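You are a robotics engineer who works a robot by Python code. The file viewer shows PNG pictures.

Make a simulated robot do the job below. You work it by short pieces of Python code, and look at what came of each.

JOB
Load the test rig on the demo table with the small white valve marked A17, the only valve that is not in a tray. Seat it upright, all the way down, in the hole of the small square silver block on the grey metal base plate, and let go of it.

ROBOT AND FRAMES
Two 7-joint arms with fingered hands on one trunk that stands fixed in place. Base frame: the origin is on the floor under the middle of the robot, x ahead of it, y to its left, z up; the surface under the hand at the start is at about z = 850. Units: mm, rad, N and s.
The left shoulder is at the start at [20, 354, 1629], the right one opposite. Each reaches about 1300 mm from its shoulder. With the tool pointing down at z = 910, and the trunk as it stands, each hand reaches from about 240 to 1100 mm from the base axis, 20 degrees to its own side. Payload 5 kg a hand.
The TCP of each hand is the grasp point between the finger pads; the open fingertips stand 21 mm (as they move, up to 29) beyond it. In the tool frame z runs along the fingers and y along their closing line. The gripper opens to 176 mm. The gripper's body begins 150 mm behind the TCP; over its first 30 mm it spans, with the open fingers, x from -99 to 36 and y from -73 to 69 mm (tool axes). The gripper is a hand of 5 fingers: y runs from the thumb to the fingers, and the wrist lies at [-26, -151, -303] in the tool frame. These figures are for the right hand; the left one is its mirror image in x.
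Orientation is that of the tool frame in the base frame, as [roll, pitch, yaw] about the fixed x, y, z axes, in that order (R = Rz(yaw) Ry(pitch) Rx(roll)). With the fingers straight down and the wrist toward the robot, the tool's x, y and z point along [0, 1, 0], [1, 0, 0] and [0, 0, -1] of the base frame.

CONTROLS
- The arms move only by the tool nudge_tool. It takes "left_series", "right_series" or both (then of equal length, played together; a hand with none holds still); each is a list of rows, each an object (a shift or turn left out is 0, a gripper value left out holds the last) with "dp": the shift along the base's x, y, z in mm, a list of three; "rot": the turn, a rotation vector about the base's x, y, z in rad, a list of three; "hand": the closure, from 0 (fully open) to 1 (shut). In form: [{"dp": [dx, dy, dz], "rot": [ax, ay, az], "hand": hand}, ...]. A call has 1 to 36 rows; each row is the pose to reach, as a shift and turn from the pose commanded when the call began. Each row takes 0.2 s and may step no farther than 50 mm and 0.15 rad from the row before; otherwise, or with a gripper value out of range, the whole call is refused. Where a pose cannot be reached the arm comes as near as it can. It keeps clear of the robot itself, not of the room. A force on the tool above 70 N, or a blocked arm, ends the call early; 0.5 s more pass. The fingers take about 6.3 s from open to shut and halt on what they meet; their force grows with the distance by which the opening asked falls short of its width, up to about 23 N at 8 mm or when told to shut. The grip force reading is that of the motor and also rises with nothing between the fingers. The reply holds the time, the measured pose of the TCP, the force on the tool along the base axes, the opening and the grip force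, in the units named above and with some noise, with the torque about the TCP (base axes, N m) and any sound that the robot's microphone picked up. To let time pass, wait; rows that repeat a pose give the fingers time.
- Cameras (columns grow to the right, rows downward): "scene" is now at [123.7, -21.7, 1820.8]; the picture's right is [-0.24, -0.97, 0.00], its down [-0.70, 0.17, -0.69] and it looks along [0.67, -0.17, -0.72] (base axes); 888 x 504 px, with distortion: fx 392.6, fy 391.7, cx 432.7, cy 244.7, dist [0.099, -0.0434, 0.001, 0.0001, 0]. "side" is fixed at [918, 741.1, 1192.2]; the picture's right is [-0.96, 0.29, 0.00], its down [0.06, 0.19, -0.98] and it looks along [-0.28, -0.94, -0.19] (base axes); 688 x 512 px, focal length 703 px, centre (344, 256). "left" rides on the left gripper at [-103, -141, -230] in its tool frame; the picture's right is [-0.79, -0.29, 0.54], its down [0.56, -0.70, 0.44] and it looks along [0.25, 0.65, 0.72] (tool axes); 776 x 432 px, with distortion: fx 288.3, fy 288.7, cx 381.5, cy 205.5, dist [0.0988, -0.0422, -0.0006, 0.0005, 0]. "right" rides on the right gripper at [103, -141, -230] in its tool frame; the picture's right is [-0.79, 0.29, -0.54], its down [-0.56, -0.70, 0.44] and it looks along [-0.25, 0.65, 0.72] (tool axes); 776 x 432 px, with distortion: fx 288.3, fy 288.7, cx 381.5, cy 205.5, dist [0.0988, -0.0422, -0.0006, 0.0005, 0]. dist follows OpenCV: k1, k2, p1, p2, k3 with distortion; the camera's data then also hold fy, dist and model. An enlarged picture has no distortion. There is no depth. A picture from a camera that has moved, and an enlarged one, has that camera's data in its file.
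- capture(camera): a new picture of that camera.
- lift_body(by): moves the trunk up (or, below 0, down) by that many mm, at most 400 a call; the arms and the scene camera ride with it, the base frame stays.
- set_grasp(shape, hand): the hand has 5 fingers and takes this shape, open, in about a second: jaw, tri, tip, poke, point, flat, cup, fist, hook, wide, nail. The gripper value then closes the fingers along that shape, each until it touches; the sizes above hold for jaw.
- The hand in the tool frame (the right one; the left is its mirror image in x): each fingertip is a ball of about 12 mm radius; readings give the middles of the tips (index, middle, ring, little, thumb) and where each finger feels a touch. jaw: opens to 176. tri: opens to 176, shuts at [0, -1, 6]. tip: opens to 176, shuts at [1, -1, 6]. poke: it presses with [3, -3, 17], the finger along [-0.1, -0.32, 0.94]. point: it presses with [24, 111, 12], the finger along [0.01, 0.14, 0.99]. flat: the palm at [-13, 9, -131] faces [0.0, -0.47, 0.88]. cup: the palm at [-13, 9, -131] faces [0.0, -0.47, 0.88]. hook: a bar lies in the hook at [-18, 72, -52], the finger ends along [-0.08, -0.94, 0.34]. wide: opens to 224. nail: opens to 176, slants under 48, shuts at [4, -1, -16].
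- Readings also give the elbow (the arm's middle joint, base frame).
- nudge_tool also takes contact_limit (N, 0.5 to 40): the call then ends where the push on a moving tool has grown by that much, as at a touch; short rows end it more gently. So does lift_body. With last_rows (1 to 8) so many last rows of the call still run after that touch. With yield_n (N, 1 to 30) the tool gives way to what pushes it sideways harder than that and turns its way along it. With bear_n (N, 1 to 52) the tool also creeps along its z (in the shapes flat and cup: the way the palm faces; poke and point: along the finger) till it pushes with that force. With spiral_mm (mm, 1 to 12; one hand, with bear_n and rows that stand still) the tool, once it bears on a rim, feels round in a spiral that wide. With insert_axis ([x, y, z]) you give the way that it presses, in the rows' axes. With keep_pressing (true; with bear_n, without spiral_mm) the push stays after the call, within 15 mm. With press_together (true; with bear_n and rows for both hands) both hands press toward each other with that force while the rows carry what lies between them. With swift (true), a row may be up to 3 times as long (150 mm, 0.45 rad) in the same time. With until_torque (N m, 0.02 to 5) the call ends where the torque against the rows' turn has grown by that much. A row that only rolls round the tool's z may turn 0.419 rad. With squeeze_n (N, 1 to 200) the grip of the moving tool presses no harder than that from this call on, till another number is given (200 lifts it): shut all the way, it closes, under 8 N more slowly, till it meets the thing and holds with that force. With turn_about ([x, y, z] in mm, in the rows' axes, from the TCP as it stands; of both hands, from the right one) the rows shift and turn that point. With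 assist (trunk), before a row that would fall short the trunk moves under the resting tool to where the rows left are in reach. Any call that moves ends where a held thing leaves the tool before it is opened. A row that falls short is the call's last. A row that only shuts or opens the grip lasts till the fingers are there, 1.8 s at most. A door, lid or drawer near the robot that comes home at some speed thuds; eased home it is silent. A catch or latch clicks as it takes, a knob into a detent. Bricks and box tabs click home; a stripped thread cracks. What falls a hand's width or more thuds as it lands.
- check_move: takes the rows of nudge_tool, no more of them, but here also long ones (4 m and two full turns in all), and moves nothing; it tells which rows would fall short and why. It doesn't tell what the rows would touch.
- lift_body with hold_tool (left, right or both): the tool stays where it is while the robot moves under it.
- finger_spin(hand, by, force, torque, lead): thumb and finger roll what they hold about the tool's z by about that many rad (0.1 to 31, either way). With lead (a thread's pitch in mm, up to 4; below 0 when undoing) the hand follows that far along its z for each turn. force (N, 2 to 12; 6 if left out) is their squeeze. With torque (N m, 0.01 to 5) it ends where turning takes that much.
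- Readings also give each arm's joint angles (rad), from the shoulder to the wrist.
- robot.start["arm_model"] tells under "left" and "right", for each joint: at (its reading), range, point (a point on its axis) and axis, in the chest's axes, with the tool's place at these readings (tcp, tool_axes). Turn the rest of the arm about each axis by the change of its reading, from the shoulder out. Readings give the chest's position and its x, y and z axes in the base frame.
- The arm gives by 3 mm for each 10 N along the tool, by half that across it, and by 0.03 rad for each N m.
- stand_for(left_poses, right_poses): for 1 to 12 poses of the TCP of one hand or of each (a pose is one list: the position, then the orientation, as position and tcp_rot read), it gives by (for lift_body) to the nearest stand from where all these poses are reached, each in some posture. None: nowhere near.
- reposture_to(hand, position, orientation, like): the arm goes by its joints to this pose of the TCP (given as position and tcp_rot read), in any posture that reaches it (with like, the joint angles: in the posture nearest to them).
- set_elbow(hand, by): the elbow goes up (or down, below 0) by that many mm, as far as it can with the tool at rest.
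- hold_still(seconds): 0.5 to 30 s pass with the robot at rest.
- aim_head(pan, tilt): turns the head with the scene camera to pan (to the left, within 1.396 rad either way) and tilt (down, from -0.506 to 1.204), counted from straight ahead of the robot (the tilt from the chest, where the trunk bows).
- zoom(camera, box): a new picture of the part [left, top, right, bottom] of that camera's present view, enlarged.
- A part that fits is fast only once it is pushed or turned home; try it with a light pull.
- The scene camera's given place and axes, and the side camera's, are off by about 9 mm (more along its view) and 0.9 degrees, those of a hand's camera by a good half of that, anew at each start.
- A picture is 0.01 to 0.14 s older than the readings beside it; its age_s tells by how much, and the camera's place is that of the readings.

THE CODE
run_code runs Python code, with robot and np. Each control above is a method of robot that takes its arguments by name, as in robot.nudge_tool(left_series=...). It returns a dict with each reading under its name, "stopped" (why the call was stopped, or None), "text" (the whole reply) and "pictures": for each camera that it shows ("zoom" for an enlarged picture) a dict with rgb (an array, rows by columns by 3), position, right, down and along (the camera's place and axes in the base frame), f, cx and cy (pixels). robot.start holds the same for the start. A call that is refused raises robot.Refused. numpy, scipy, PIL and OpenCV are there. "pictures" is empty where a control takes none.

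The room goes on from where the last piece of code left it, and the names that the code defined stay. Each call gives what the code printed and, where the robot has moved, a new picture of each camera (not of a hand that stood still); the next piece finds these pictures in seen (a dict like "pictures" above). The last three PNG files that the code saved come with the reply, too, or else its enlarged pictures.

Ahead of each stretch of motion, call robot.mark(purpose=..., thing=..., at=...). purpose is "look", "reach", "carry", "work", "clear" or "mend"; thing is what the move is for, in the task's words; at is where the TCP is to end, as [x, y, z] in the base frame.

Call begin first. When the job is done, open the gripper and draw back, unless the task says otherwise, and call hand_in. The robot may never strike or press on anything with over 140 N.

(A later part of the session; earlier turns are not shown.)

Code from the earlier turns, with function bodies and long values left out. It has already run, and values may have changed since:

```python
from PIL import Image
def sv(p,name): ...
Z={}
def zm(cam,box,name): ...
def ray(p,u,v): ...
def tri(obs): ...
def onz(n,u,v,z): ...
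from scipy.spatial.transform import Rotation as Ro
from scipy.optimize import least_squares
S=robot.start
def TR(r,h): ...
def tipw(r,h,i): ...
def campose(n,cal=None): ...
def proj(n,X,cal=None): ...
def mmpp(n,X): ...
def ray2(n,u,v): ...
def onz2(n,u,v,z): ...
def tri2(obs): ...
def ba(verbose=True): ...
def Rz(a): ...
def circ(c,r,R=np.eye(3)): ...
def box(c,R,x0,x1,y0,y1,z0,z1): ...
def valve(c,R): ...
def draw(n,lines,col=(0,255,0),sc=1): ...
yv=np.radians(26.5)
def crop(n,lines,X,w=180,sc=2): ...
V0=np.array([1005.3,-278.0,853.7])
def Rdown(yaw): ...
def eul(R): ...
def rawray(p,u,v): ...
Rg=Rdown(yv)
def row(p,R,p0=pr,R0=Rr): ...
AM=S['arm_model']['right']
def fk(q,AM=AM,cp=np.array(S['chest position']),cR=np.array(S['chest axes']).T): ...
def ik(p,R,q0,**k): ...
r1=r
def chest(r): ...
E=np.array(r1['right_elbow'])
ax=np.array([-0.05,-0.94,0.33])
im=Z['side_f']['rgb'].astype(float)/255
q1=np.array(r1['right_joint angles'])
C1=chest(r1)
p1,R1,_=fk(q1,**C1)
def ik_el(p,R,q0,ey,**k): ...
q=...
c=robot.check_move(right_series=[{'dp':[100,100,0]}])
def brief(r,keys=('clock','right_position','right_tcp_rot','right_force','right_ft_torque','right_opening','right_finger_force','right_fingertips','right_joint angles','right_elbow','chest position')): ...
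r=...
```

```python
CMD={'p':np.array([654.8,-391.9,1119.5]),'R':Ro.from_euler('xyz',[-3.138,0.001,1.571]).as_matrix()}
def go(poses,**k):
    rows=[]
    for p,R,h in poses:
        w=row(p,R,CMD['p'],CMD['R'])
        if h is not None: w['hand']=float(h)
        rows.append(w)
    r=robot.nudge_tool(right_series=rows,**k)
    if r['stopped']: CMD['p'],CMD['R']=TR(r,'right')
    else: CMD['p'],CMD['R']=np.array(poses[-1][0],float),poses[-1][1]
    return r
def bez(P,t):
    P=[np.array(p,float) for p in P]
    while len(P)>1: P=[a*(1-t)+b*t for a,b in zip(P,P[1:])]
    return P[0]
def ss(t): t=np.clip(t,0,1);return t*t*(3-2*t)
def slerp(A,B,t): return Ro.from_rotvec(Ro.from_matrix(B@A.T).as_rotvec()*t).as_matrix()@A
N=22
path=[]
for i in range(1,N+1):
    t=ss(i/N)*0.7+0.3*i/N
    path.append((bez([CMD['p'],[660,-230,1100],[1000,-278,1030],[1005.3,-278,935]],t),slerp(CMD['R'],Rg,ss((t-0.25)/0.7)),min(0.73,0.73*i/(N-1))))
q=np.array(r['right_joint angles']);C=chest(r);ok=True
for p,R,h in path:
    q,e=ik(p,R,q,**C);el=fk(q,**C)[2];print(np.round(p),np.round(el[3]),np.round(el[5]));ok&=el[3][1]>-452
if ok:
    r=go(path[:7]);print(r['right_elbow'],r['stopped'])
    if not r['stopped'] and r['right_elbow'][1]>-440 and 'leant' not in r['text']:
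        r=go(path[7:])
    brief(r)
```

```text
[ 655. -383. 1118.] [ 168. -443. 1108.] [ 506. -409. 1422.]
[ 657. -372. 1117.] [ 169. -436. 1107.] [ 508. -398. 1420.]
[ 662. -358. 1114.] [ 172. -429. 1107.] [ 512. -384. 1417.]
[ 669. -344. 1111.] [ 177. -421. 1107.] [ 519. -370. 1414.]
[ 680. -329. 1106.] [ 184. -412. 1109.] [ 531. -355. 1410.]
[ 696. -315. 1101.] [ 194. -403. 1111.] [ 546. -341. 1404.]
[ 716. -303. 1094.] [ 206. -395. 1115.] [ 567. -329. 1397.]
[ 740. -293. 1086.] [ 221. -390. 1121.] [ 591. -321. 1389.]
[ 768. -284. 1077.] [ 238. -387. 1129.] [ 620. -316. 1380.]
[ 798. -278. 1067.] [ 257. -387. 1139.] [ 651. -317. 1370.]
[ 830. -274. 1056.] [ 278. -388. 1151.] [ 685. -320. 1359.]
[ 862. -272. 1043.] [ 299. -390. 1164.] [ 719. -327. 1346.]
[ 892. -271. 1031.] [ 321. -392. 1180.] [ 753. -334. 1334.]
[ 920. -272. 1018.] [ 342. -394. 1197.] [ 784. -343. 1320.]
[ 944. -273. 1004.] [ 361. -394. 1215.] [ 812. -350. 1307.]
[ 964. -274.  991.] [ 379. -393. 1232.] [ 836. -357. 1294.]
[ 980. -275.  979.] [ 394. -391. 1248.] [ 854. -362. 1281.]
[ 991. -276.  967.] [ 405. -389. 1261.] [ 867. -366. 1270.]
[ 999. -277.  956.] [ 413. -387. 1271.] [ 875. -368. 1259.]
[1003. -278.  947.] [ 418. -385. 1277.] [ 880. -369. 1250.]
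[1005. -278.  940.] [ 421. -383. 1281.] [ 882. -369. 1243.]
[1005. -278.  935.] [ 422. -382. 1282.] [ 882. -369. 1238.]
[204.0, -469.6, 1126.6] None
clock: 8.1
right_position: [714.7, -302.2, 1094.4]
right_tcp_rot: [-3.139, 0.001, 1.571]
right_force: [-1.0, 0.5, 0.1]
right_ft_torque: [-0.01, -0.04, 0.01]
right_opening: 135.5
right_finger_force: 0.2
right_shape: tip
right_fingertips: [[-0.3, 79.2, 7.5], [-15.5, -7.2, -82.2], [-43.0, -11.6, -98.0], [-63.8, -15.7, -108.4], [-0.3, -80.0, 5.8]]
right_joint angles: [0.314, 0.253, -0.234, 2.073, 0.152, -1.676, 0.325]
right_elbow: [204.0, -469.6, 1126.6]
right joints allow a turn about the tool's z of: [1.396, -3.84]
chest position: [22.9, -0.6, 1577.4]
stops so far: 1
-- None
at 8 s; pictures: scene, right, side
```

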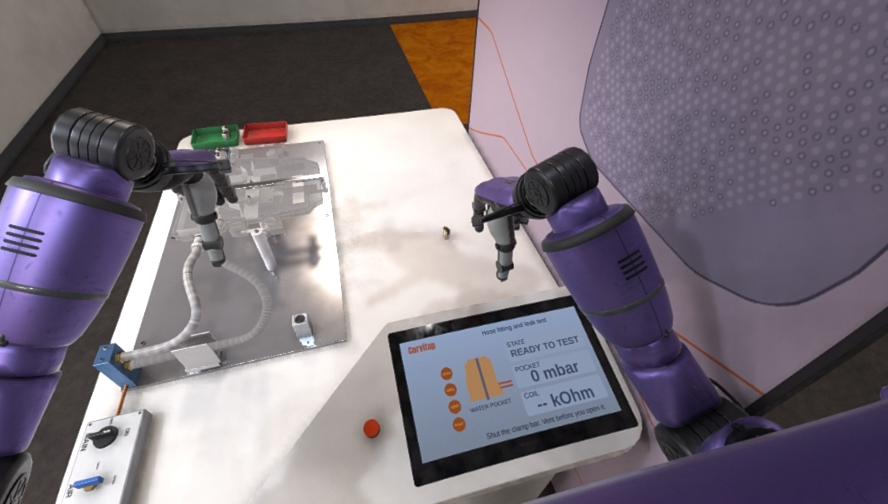

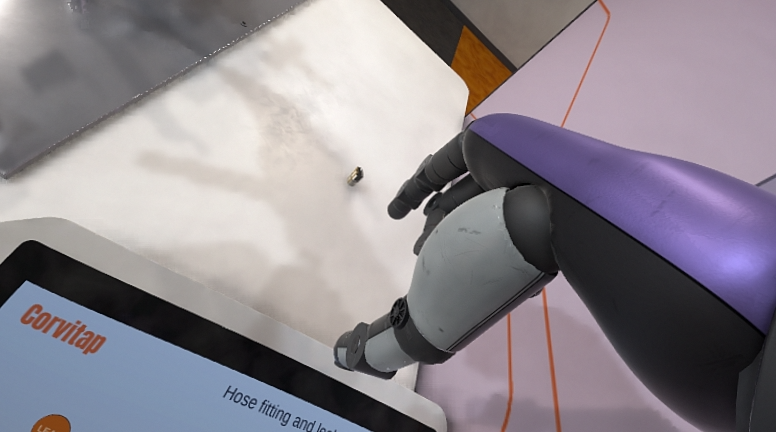

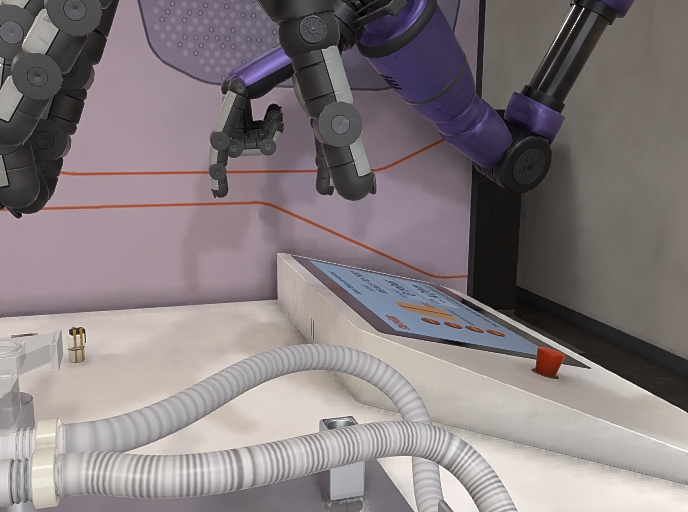

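```python
r2=r;q2=np.array(r['right_joint angles']);C=chest(r)
lo,hi=np.array(AM['range']).T;mid=(lo+hi)/2
def jac(q):
    p,R,_=fk(q,**C);J=[]
    for i in range(7):
        d=np.zeros(7);d[i]=1e-5;a,B,_=fk(q+d,**C);J.append(np.concatenate([(a-p)/1000,Ro.from_matrix(B@R.T).as_rotvec()])/1e-5)
    return np.array(J).T
def null(q):
    n=np.linalg.svd(jac(q))[2][-1];return n*np.sign(-n[2])
def elbow_clear(q):
    R=np.eye(3)
    for qi,a,ax in list(zip(q,AM['at'],AM['axis']))[:3]: R=R@Ro.from_rotvec(np.array(ax)*(qi-a)).as_matrix()
    ax=C['cR']@R@np.array(AM['axis'][3]);pts=fk(q,**C)[2];E=pts[3]
    u=np.cross(ax,[1,0,0]);u/=np.linalg.norm(u);v=np.cross(ax,u);t=np.linspace(0,6.28,36)
    X=np.vstack([E+s*ax+48*(np.outer(np.cos(t),u)+np.outer(np.sin(t),v)) for s in (-72,0,72)])
    dx=240-X[:,0];dy=X[:,1]+545
    d=np.where((dx>0)&(dy>0),np.hypot(dx,dy),np.maximum(dx,dy));return round(d.min())
for nm,q in [('left',S['left_joint angles']),('left1',r1['left_joint angles']),('r0',AM['at']),('r1',q1),('r2',q2)]:
    q=np.array(q);n=null(q);print(nm,np.round(n,2),round(n@(mid-q),2),round(n@((mid-q)/(hi-lo)),3),round(n@((mid-q)/(hi-lo)**2),3),elbow_clear(q))
PG=np.array([1005.3,-278,935]);QF={}
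q=np.array([0.9,0.08,-0.18,0.71,0.48,-0.98,-0.5])
for ey in (-380,-350,-320,-290,-350,-410,-440,-470):
    q,e=ik_el(PG,Rg,q,ey,**C);n=null(q);QF[ey]=q;print(ey,np.round(q,2),round(e,1),round(n@(mid-q),2),round(n@((mid-q)/(hi-lo)**2),3),elbow_clear(q))
for ey in (-380,-320,-290):
    print(ey,[elbow_clear(q2+(QF[ey]-q2)*t) for t in np.linspace(0,1,21)])
    print([np.round(fk(q2+(QF[ey]-q2)*t,**C)[0]).tolist() for t in np.linspace(0,1,9)])
```

```text
left [ 0.22  0.44 -0.56  0.    0.41  0.15  0.5 ] 0.02 0.074 0.036 -44
left1 [ 0.22  0.44 -0.54  0.    0.43  0.16  0.5 ] 0.04 0.08 0.037 -45
r0 [ 0.01  0.59 -0.35  0.    0.36  0.16  0.62] 0.53 0.189 0.064 44
r1 [ 0.03  0.59 -0.35  0.    0.35  0.18  0.61] 0.5 0.182 0.062 43
r2 [ 0.13  0.55 -0.41  0.    0.37  0.09  0.6 ] 0.34 0.149 0.055 -1
-380 [ 0.86  0.06 -0.13  0.7   0.44 -0.98 -0.52] 0.0 0.19 0.03 87
-350 [ 0.86 -0.02  0.09  0.7   0.27 -1.   -0.62] 0.0 0.46 0.039 119
-320 [ 0.88 -0.09  0.32  0.7   0.1  -1.02 -0.71] 0.0 0.71 0.047 141
-290 [ 0.92 -0.17  0.57  0.7  -0.09 -1.02 -0.82] 0.0 0.96 0.053 168
-350 [ 0.86 -0.02  0.09  0.7   0.27 -1.   -0.62] 0.0 0.46 0.039 119
-410 [ 0.88  0.14 -0.36  0.7   0.61 -0.93 -0.43] 0.0 -0.11 0.017 50
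-440 [ 0.93  0.21 -0.62  0.7   0.81 -0.87 -0.34] 0.0 -0.48 0.001 19
-470 [ 1.01  0.29 -0.96  0.7   1.06 -0.77 -0.24] 0.0 -1.0 -0.022 -4
-380 [-1, 0, 1, 4, 9, 13, 18, 23, 28, 33, 38, 43, 47, 52, 57, 62, 67, 72, 77, 82, 87]
[[698.0, -304.0, 1104.0], [754.0, -307.0, 1080.0], [805.0, -309.0, 1058.0], [852.0, -309.0, 1035.0], [894.0, -308.0, 1013.0], [930.0, -304.0, 992.0], [961.0, -298.0, 972.0], [986.0, -289.0, 953.0], [1005.0, -278.0, 935.0]]
-320 [-1, 2, 7, 14, 23, 31, 40, 48, 56, 65, 73, 80, 87, 94, 101, 107, 114, 121, 127, 134, 141]
[[698.0, -304.0, 1104.0], [764.0, -335.0, 1092.0], [821.0, -363.0, 1076.0], [870.0, -384.0, 1057.0], [911.0, -393.0, 1034.0], [945.0, -389.0, 1008.0], [972.0, -368.0, 981.0], [992.0, -332.0, 956.0], [1005.0, -278.0, 935.0]]
-290 [-1, 3, 10, 19, 30, 40, 50, 59, 68, 76, 84, 92, 100, 108, 116, 124, 133, 141, 150, 159, 168]
[[698.0, -304.0, 1104.0], [771.0, -353.0, 1100.0], [830.0, -397.0, 1090.0], [878.0, -429.0, 1072.0], [916.0, -445.0, 1046.0], [947.0, -440.0, 1015.0], [972.0, -411.0, 983.0], [992.0, -357.0, 955.0], [1005.0, -278.0, 935.0]]
at 8 s; pictures: none, as the robot has not moved
```

```python
zm('scene',[660,360,860,480],'scene_e2');zm('side',[450,80,600,230],'side_e2')
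def elbow_rings(q,rad=48,hl=72):
    R=np.eye(3)
    for qi,a,ax in list(zip(q,AM['at'],AM['axis']))[:3]: R=R@Ro.from_rotvec(np.array(ax)*(qi-a)).as_matrix()
    ax=C['cR']@R@np.array(AM['axis'][3]);E=fk(q,**C)[2][3]
    u=np.cross(ax,[1,0,0]);u/=np.linalg.norm(u);v=np.cross(ax,u);t=np.linspace(0,6.28,36)
    return [E+s*ax+rad*(np.outer(np.cos(t),u)+np.outer(np.sin(t),v)) for s in (-hl,hl)]
print(fk(q2,**C)[2][3])
W=[np.array([[x,y,850],[x,y,1400]],float) for x,y in [(262,-548),(250,-548),(250,-575)]]
for n in ('scene_e2','side_e2'):
    im=draw(n,elbow_rings(q2)+W,sc=1.5).astype(float)/255
    Image.fromarray((im**0.6*255).astype(np.uint8)).save(n+'.png')
```

```text
scene_e2 {'position': [123.2, -21.7, 1770.3], 'right': [-0.2407, -0.9706, 0.0035], 'down': [-0.6989, 0.1708, -0.6945], 'along': [0.6735, -0.1696, -0.7195], 'f': 1705.2, 'cx': -906.9, 'cy': -473.2, 'age_s': 0.032, 'rgb': (505, 888, 3)}
side_e2 {'position': [918.0, 741.1, 1192.2], 'right': [-0.958, 0.2867, 0.0], 'down': [0.0557, 0.1862, -0.9809], 'along': [-0.2812, -0.9398, -0.1944], 'f': 2400.8, 'cx': -273.8, 'cy': 600.7, 'age_s': 0.029, 'rgb': (512, 688, 3)}
[ 202.8945279  -471.55370673 1127.0180647 ]
at 8 s; pictures: scene_e2.png, side_e2.png
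```

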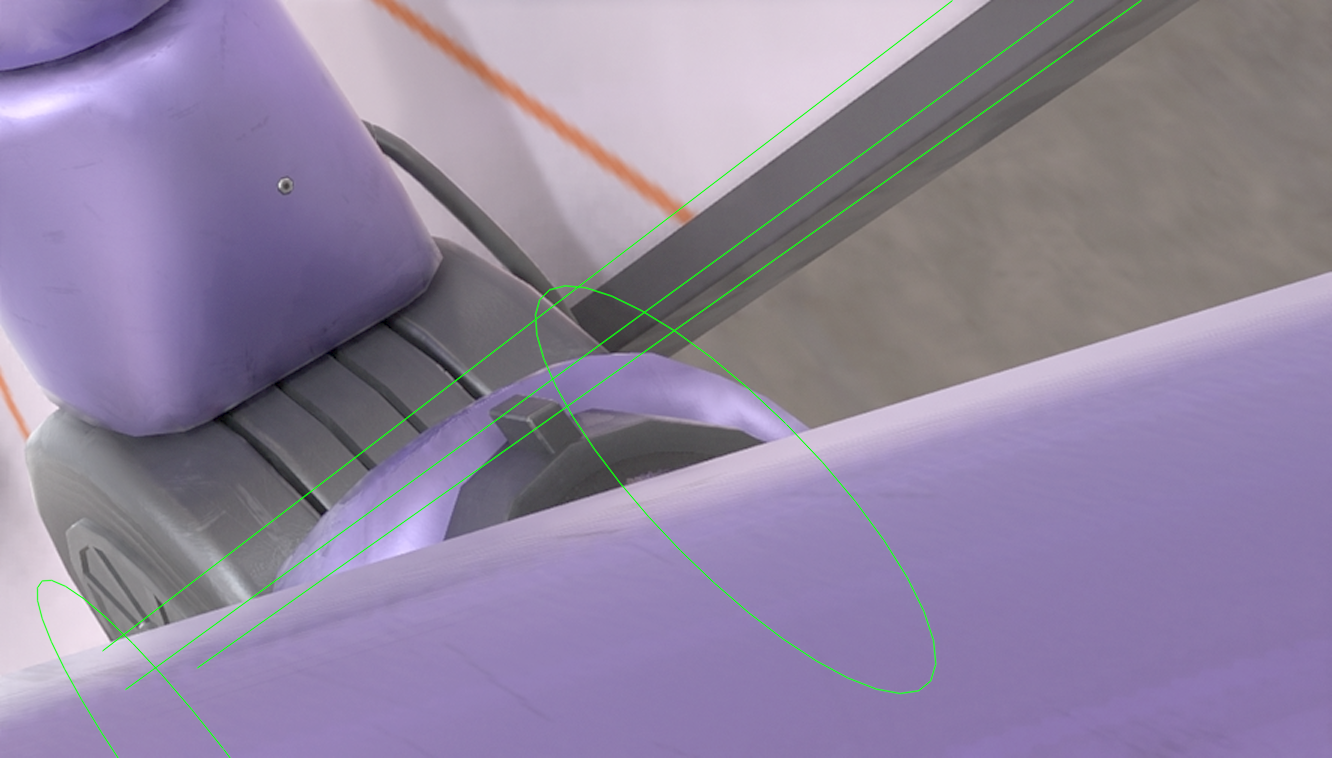

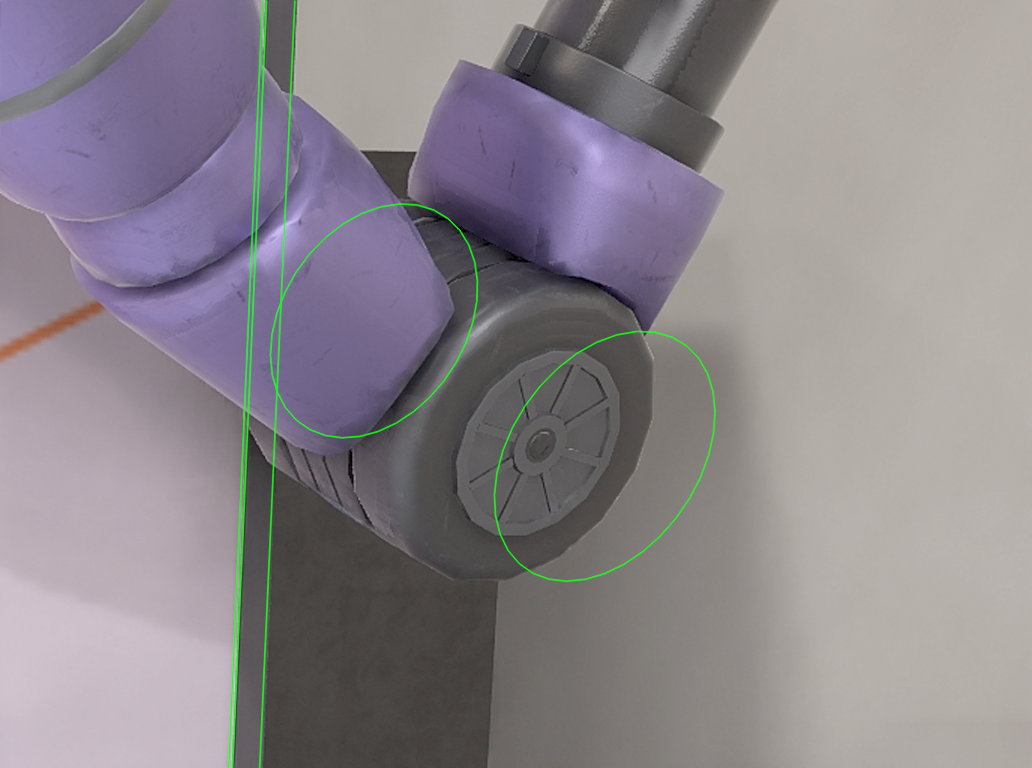

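```python
# shift the model's tool to agree with the readings
off=np.array(r2['right_position'])-fk(q2,**C)[0];print(off)
PG=np.array([1000,-278,965.])
qf,e=ik_el(PG-off*0.6,Rg,QF[-380],-380,**C);print(np.round(qf,2),e,elbow_clear(qf))
robot.mark(purpose='reach',thing='small white valve A17',at=[1005,-278,893])
r=robot.set_elbow(hand='right',by=-14);print(r['right_elbow'],r['stopped'])
qa=np.array(r['right_joint angles'])
cl=[elbow_clear(qa+(qf-qa)*t) for t in np.linspace(0,1,15)];print(cl)
if not r['stopped'] and min(cl)>15:
    r=robot.reposture_to(hand='right',position=PG.tolist(),orientation=eul(Rg),like=qf.tolist())
    CMD['p'],CMD['R']=(PG.copy(),Rg) if not r['stopped'] else TR(r,'right')
brief(r)
```

```text
[16.90439537  1.44475326 -9.30420232]
[ 0.81  0.06 -0.09  0.88  0.39 -1.1  -0.49] 4.083332666709714e-13 88
[195.1, -423.3, 1115.1] None
[45, 45, 46, 49, 52, 56, 59, 63, 67, 70, 74, 78, 81, 85, 88]
clock: 12.7
right_position: [1000.1, -278.4, 964.2]
right_tcp_rot: [-3.139, -0.002, 2.03]
right_force: [0.4, 0.8, 0.7]
right_ft_torque: [-0.01, -0.03, -0.05]
right_opening: 135.5
right_finger_force: 0.0
right_shape: tip
right_fingertips: [[-0.3, 79.2, 7.5], [-15.5, -7.2, -82.2], [-43.0, -11.6, -98.0], [-63.8, -15.7, -108.4], [-0.3, -80.0, 5.8]]
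right_joint angles: [0.785, 0.072, -0.115, 0.934, 0.403, -1.112, -0.454]
right_elbow: [395.4, -387.6, 1251.2]
chest position: [22.1, -0.7, 1577.1]
stops so far: 1
-- None
at 13 s; pictures: scene, right, side
```

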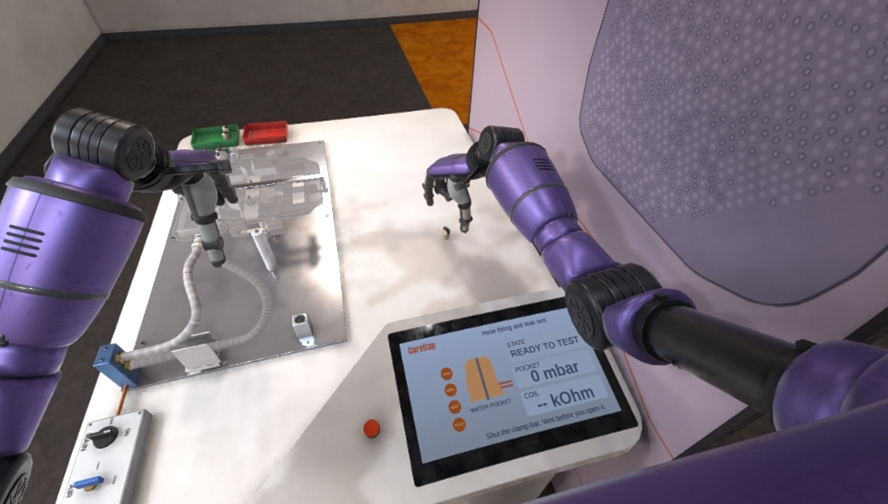

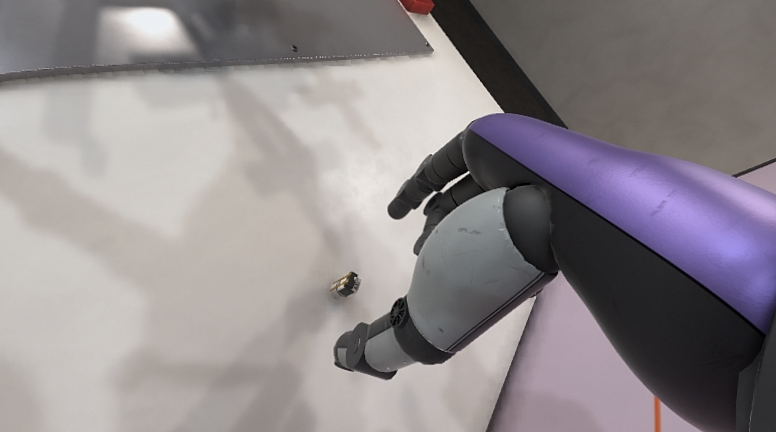

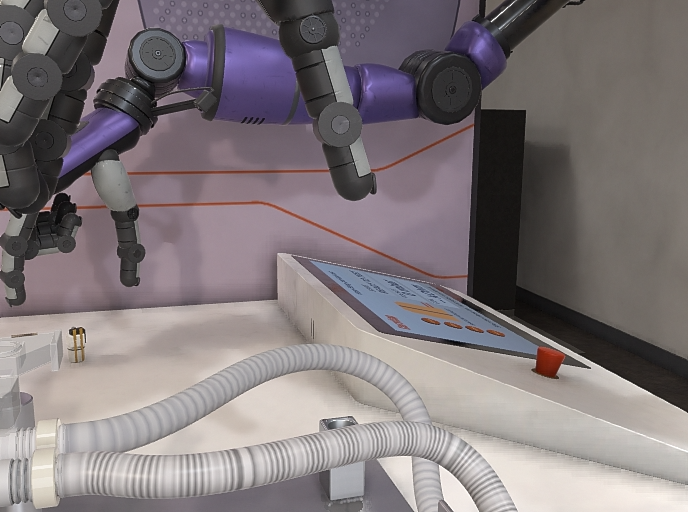

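```python
r3=r
def ball(n,X,rad):
    o,R=campose(n);d=X-o;d/=np.linalg.norm(d);u=np.cross(d,[0,0,1]);u/=np.linalg.norm(u);v=np.cross(d,u);t=np.linspace(0,2*np.pi,49)
    return X+rad*(np.outer(np.cos(t),u)+np.outer(np.sin(t),v))
def valve(c,R):
    c=np.array(c,float)
    L=[circ(c,11.3,R),circ(c+R@[0,0,18],11.8,R),circ(c+R@[1,0.5,48.7],2,R)]+box(c,R,-9.5,9.5,-9.5,9.5,21,39)
    return L+[np.array([c+R@[x,9.7,z] for z in (0,47.5)]) for x in (-4.8,4.3)]
def zq(cam,box,name):
    p=robot.zoom(camera=cam,box=box)['pictures']['zoom'];Z[name]=p;return p
def show(n,r,extra,sc=1.5):
    Image.fromarray(draw(n,[ball(n,tipw(r,'right',0),11.5),ball(n,tipw(r,'right',4),12.5)]+extra,sc=sc)).save(n+'.png')
zq('right',[321,261,369,309],'right_3');zq('side',[0,255,160,370],'side_3');zq('scene',[410,180,490,250],'scene_3')
for n in ('right_3','side_3','scene_3'): show(n,r,valve(V0,Rz(yv)))
```

```text
at 13 s; pictures: right_3.png, side_3.png, scene_3.png
```

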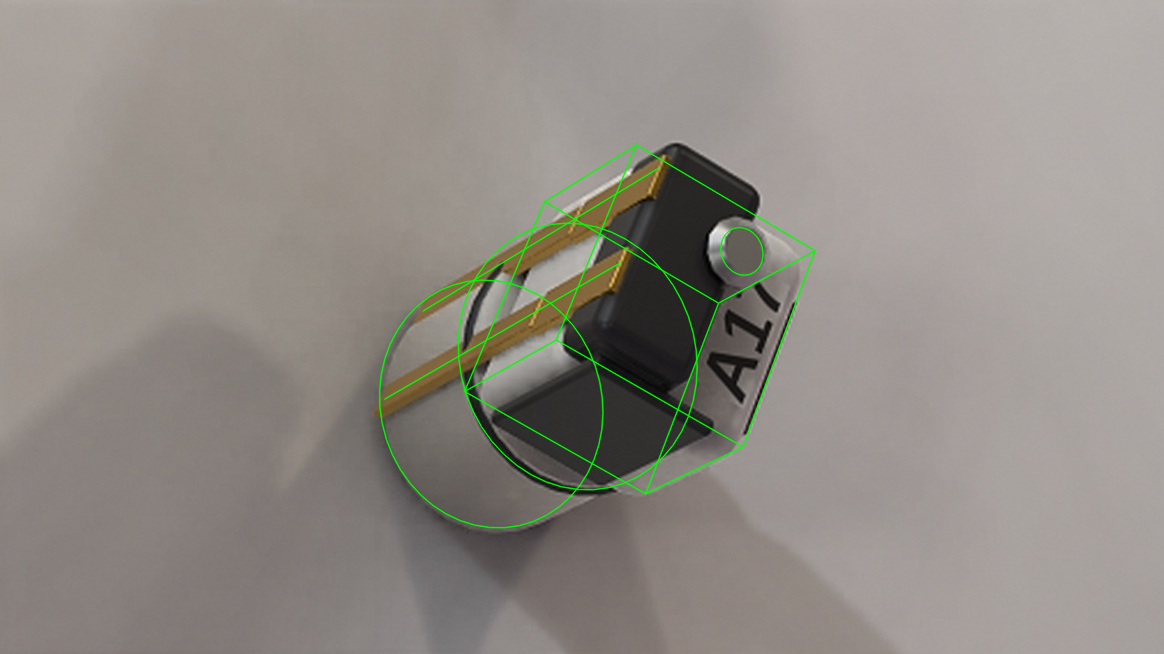

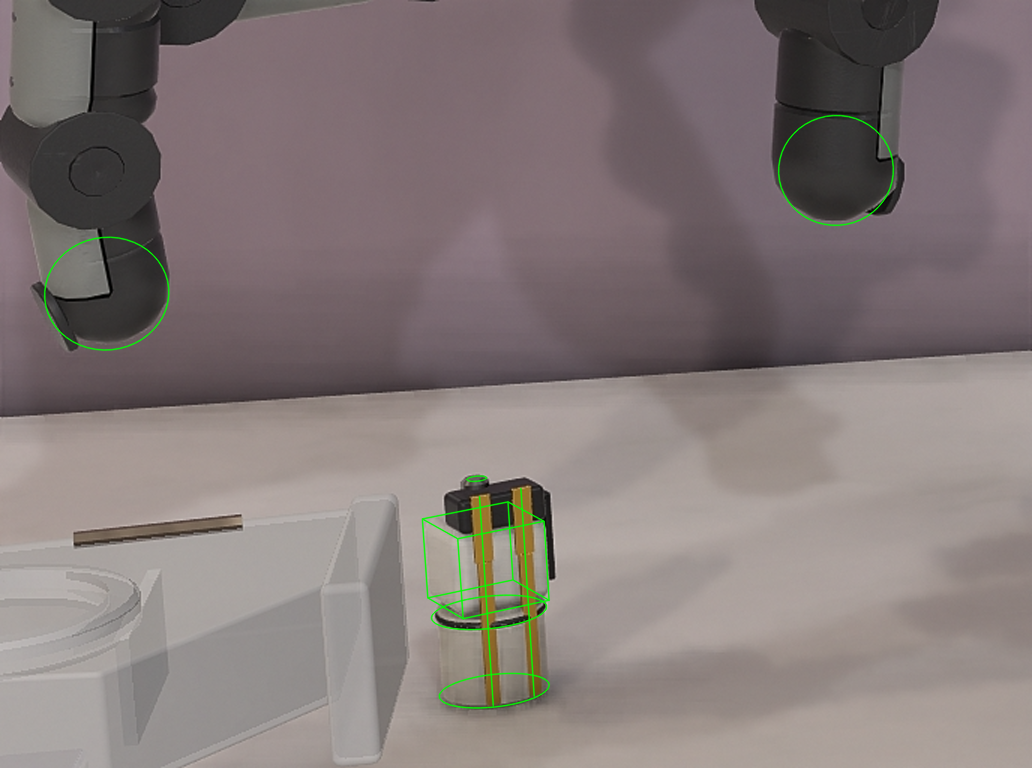

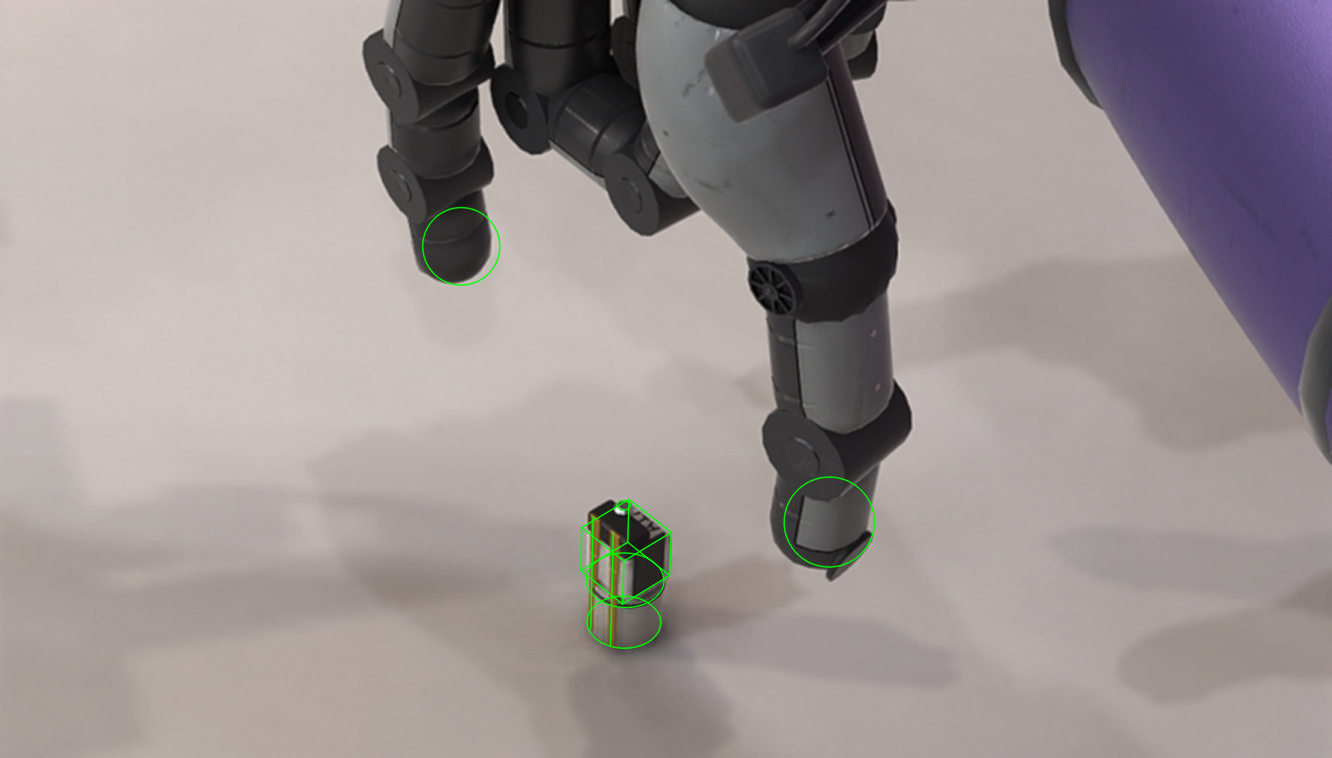

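```python
G=np.array([1005.1,-279.0,893.3])
p0=CMD['p'].copy();N=16
path=[]
for i in range(1,N+1):
    t=i/N;p=p0+(G-p0)*np.array([ss(t*1.8),ss(t*1.8),ss(t)])
    path.append((p,Rg,0.243+(0.76-0.243)*t))
r=go(path);brief(r);r4=r
zq('right',[320,210,420,310],'right_4');zq('side',[30,290,130,370],'side_4');zq('scene',[421,203,471,253],'scene_4')
for n in ('right_4','side_4','scene_4'): show(n,r,valve(V0,Rz(yv)))
```

```text
clock: 18.2
right_position: [1005.4, -279.3, 892.6]
right_tcp_rot: [-3.137, -0.002, 2.031]
right_force: [-0.5, 1.2, 0.0]
right_ft_torque: [-0.06, -0.02, 0.04]
right_opening: 43.9
right_finger_force: 0.1
right_shape: tip
right_fingertips: [[3.0, 32.9, 7.3], [-16.0, -5.5, -82.4], [-43.0, -11.6, -98.0], [-63.8, -13.5, -107.4], [-0.1, -35.3, 4.8]]
right_joint angles: [0.81, 0.058, -0.112, 0.733, 0.433, -0.951, -0.538]
right_elbow: [405.0, -380.1, 1261.3]
right joints allow a turn about the tool's z of: [1.222, -0.175]
chest position: [22.4, -0.7, 1577.1]
stops so far: 1
-- None
at 18 s; pictures: scene, right, side, right_4.png, side_4.png, scene_4.png
```

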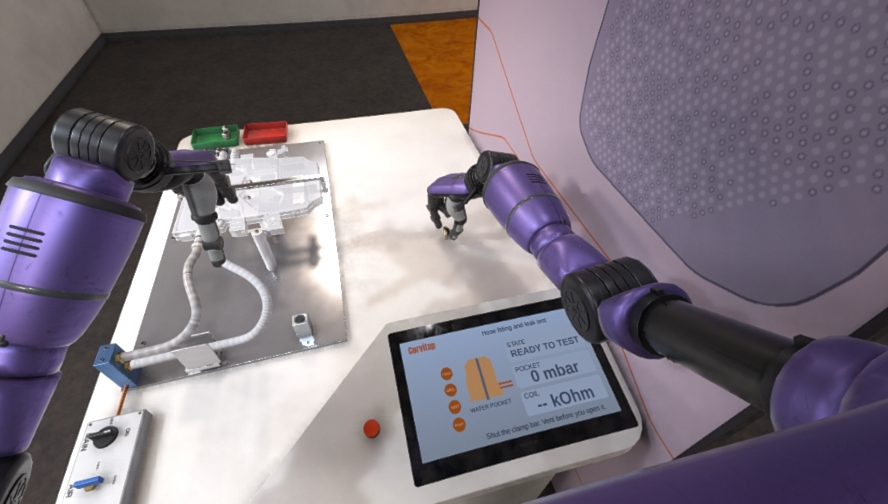

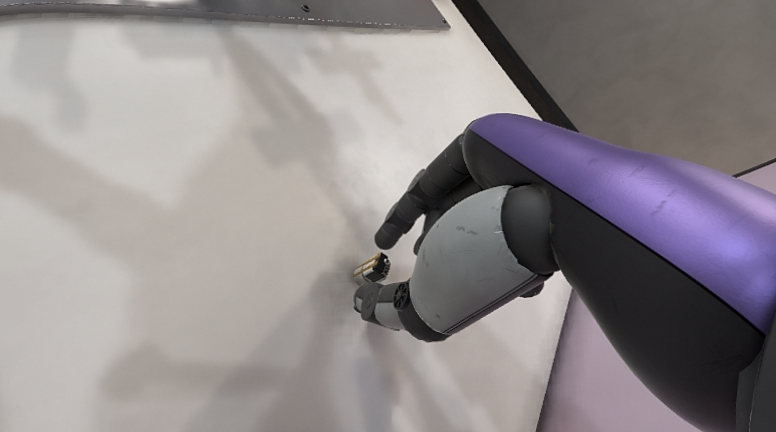

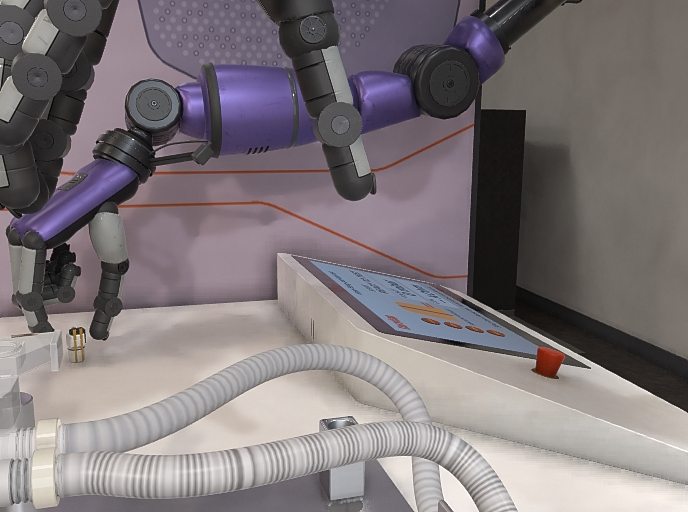

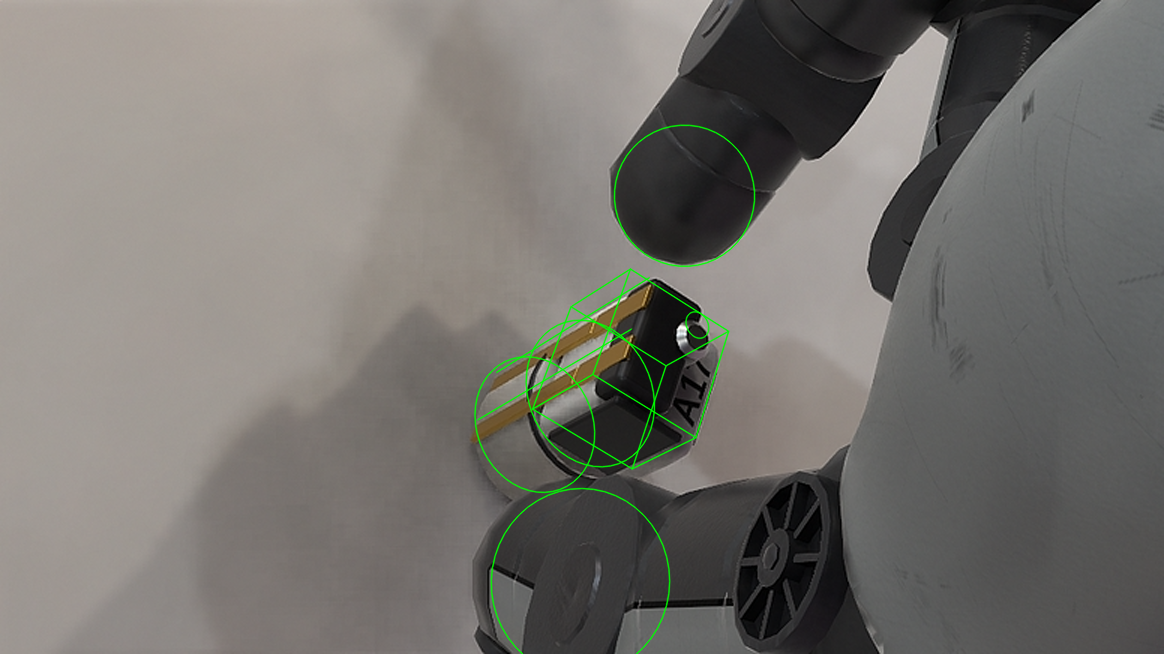

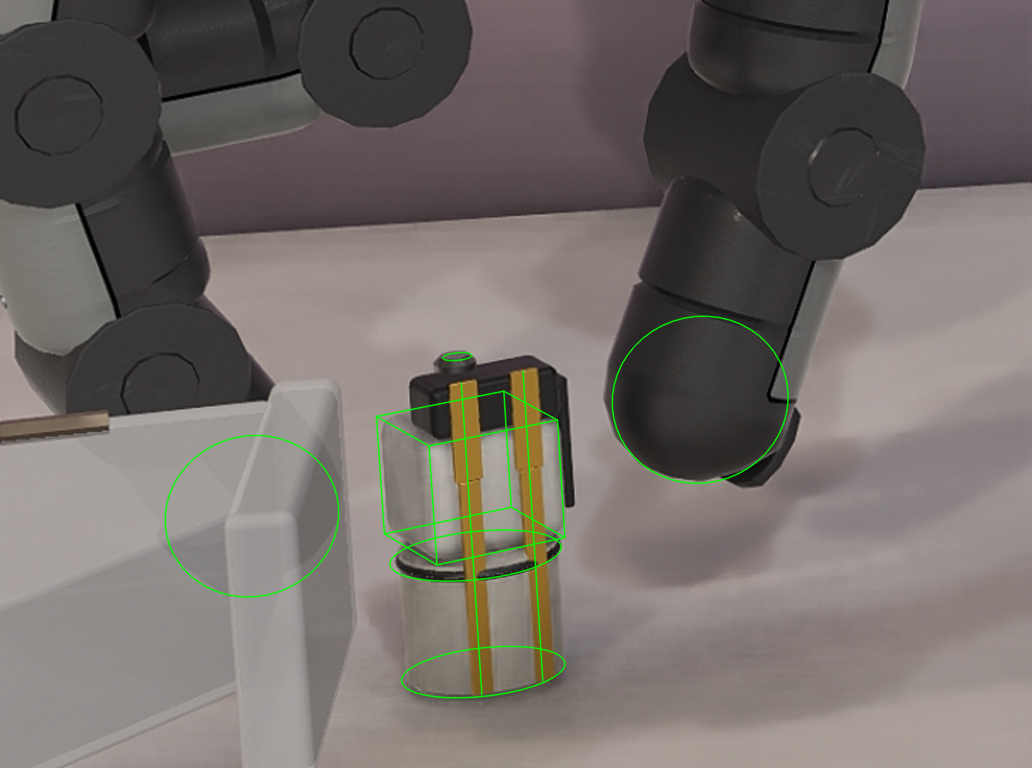

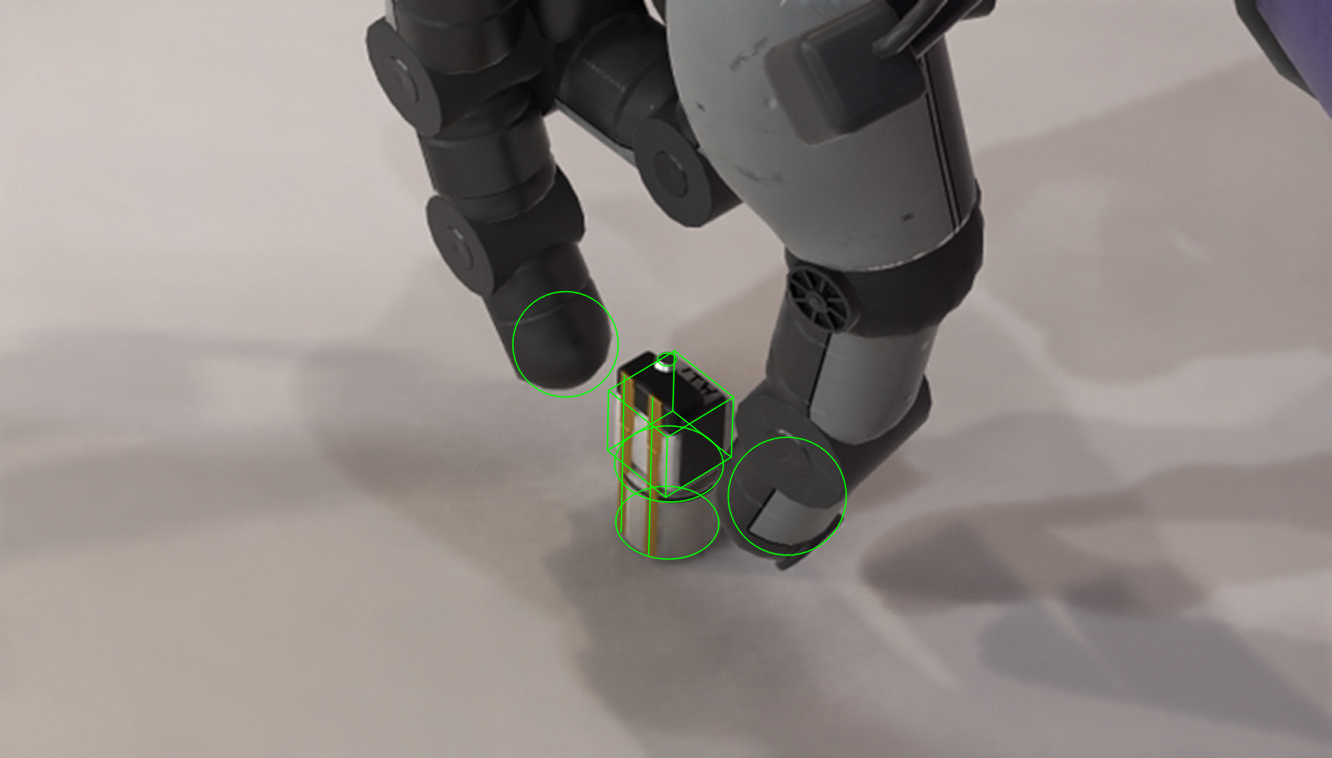

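```python
G2=G+Rg@np.array([-1.0,-1.2,0]);
path=[(G+(G2-G)*min(1,i/2),Rg,min(1,0.76+0.032*i)) for i in range(1,9)]
r=go(path,squeeze_n=12);brief(r);r5=r
zq('right',[320,210,420,310],'right_5');zq('side',[30,290,130,370],'side_5');zq('scene',[421,203,471,253],'scene_5')
for n in ('right_5','side_5','scene_5'): show(n,r,valve(V0,Rz(yv)))
```

```text
clock: 21.1
right_position: [1004.4, -280.3, 893.8]
right_tcp_rot: [-3.137, 0.0, 2.037]
right_force: [-0.3, 1.0, 2.8]
right_mean force: [-0.32, 0.31, 1.65]
right_ft_torque: [0.0, -0.02, -0.01]
right_opening: 28.1
right_finger_force: 11.6
right_shape: tip
right_fingertips: [[2.4, 23.1, 5.2], [-14.2, -3.2, -102.7], [-44.0, -8.2, -114.4], [-65.1, -10.9, -124.1], [-1.5, -19.8, 4.4]]
right_touch: [[1.6, 13.2, 4.7], -, -, -, [-2.0, -8.0, 4.2]]
right_joint angles: [0.812, 0.059, -0.11, 0.733, 0.438, -0.953, -0.546]
right_elbow: [408.3, -381.2, 1260.0]
right joints allow a turn about the tool's z of: [1.222, -0.175]
chest position: [22.2, -0.5, 1577.1]
stops so far: 1
-- None
at 21 s; pictures: scene, right, side, right_5.png, side_5.png, scene_5.png
```

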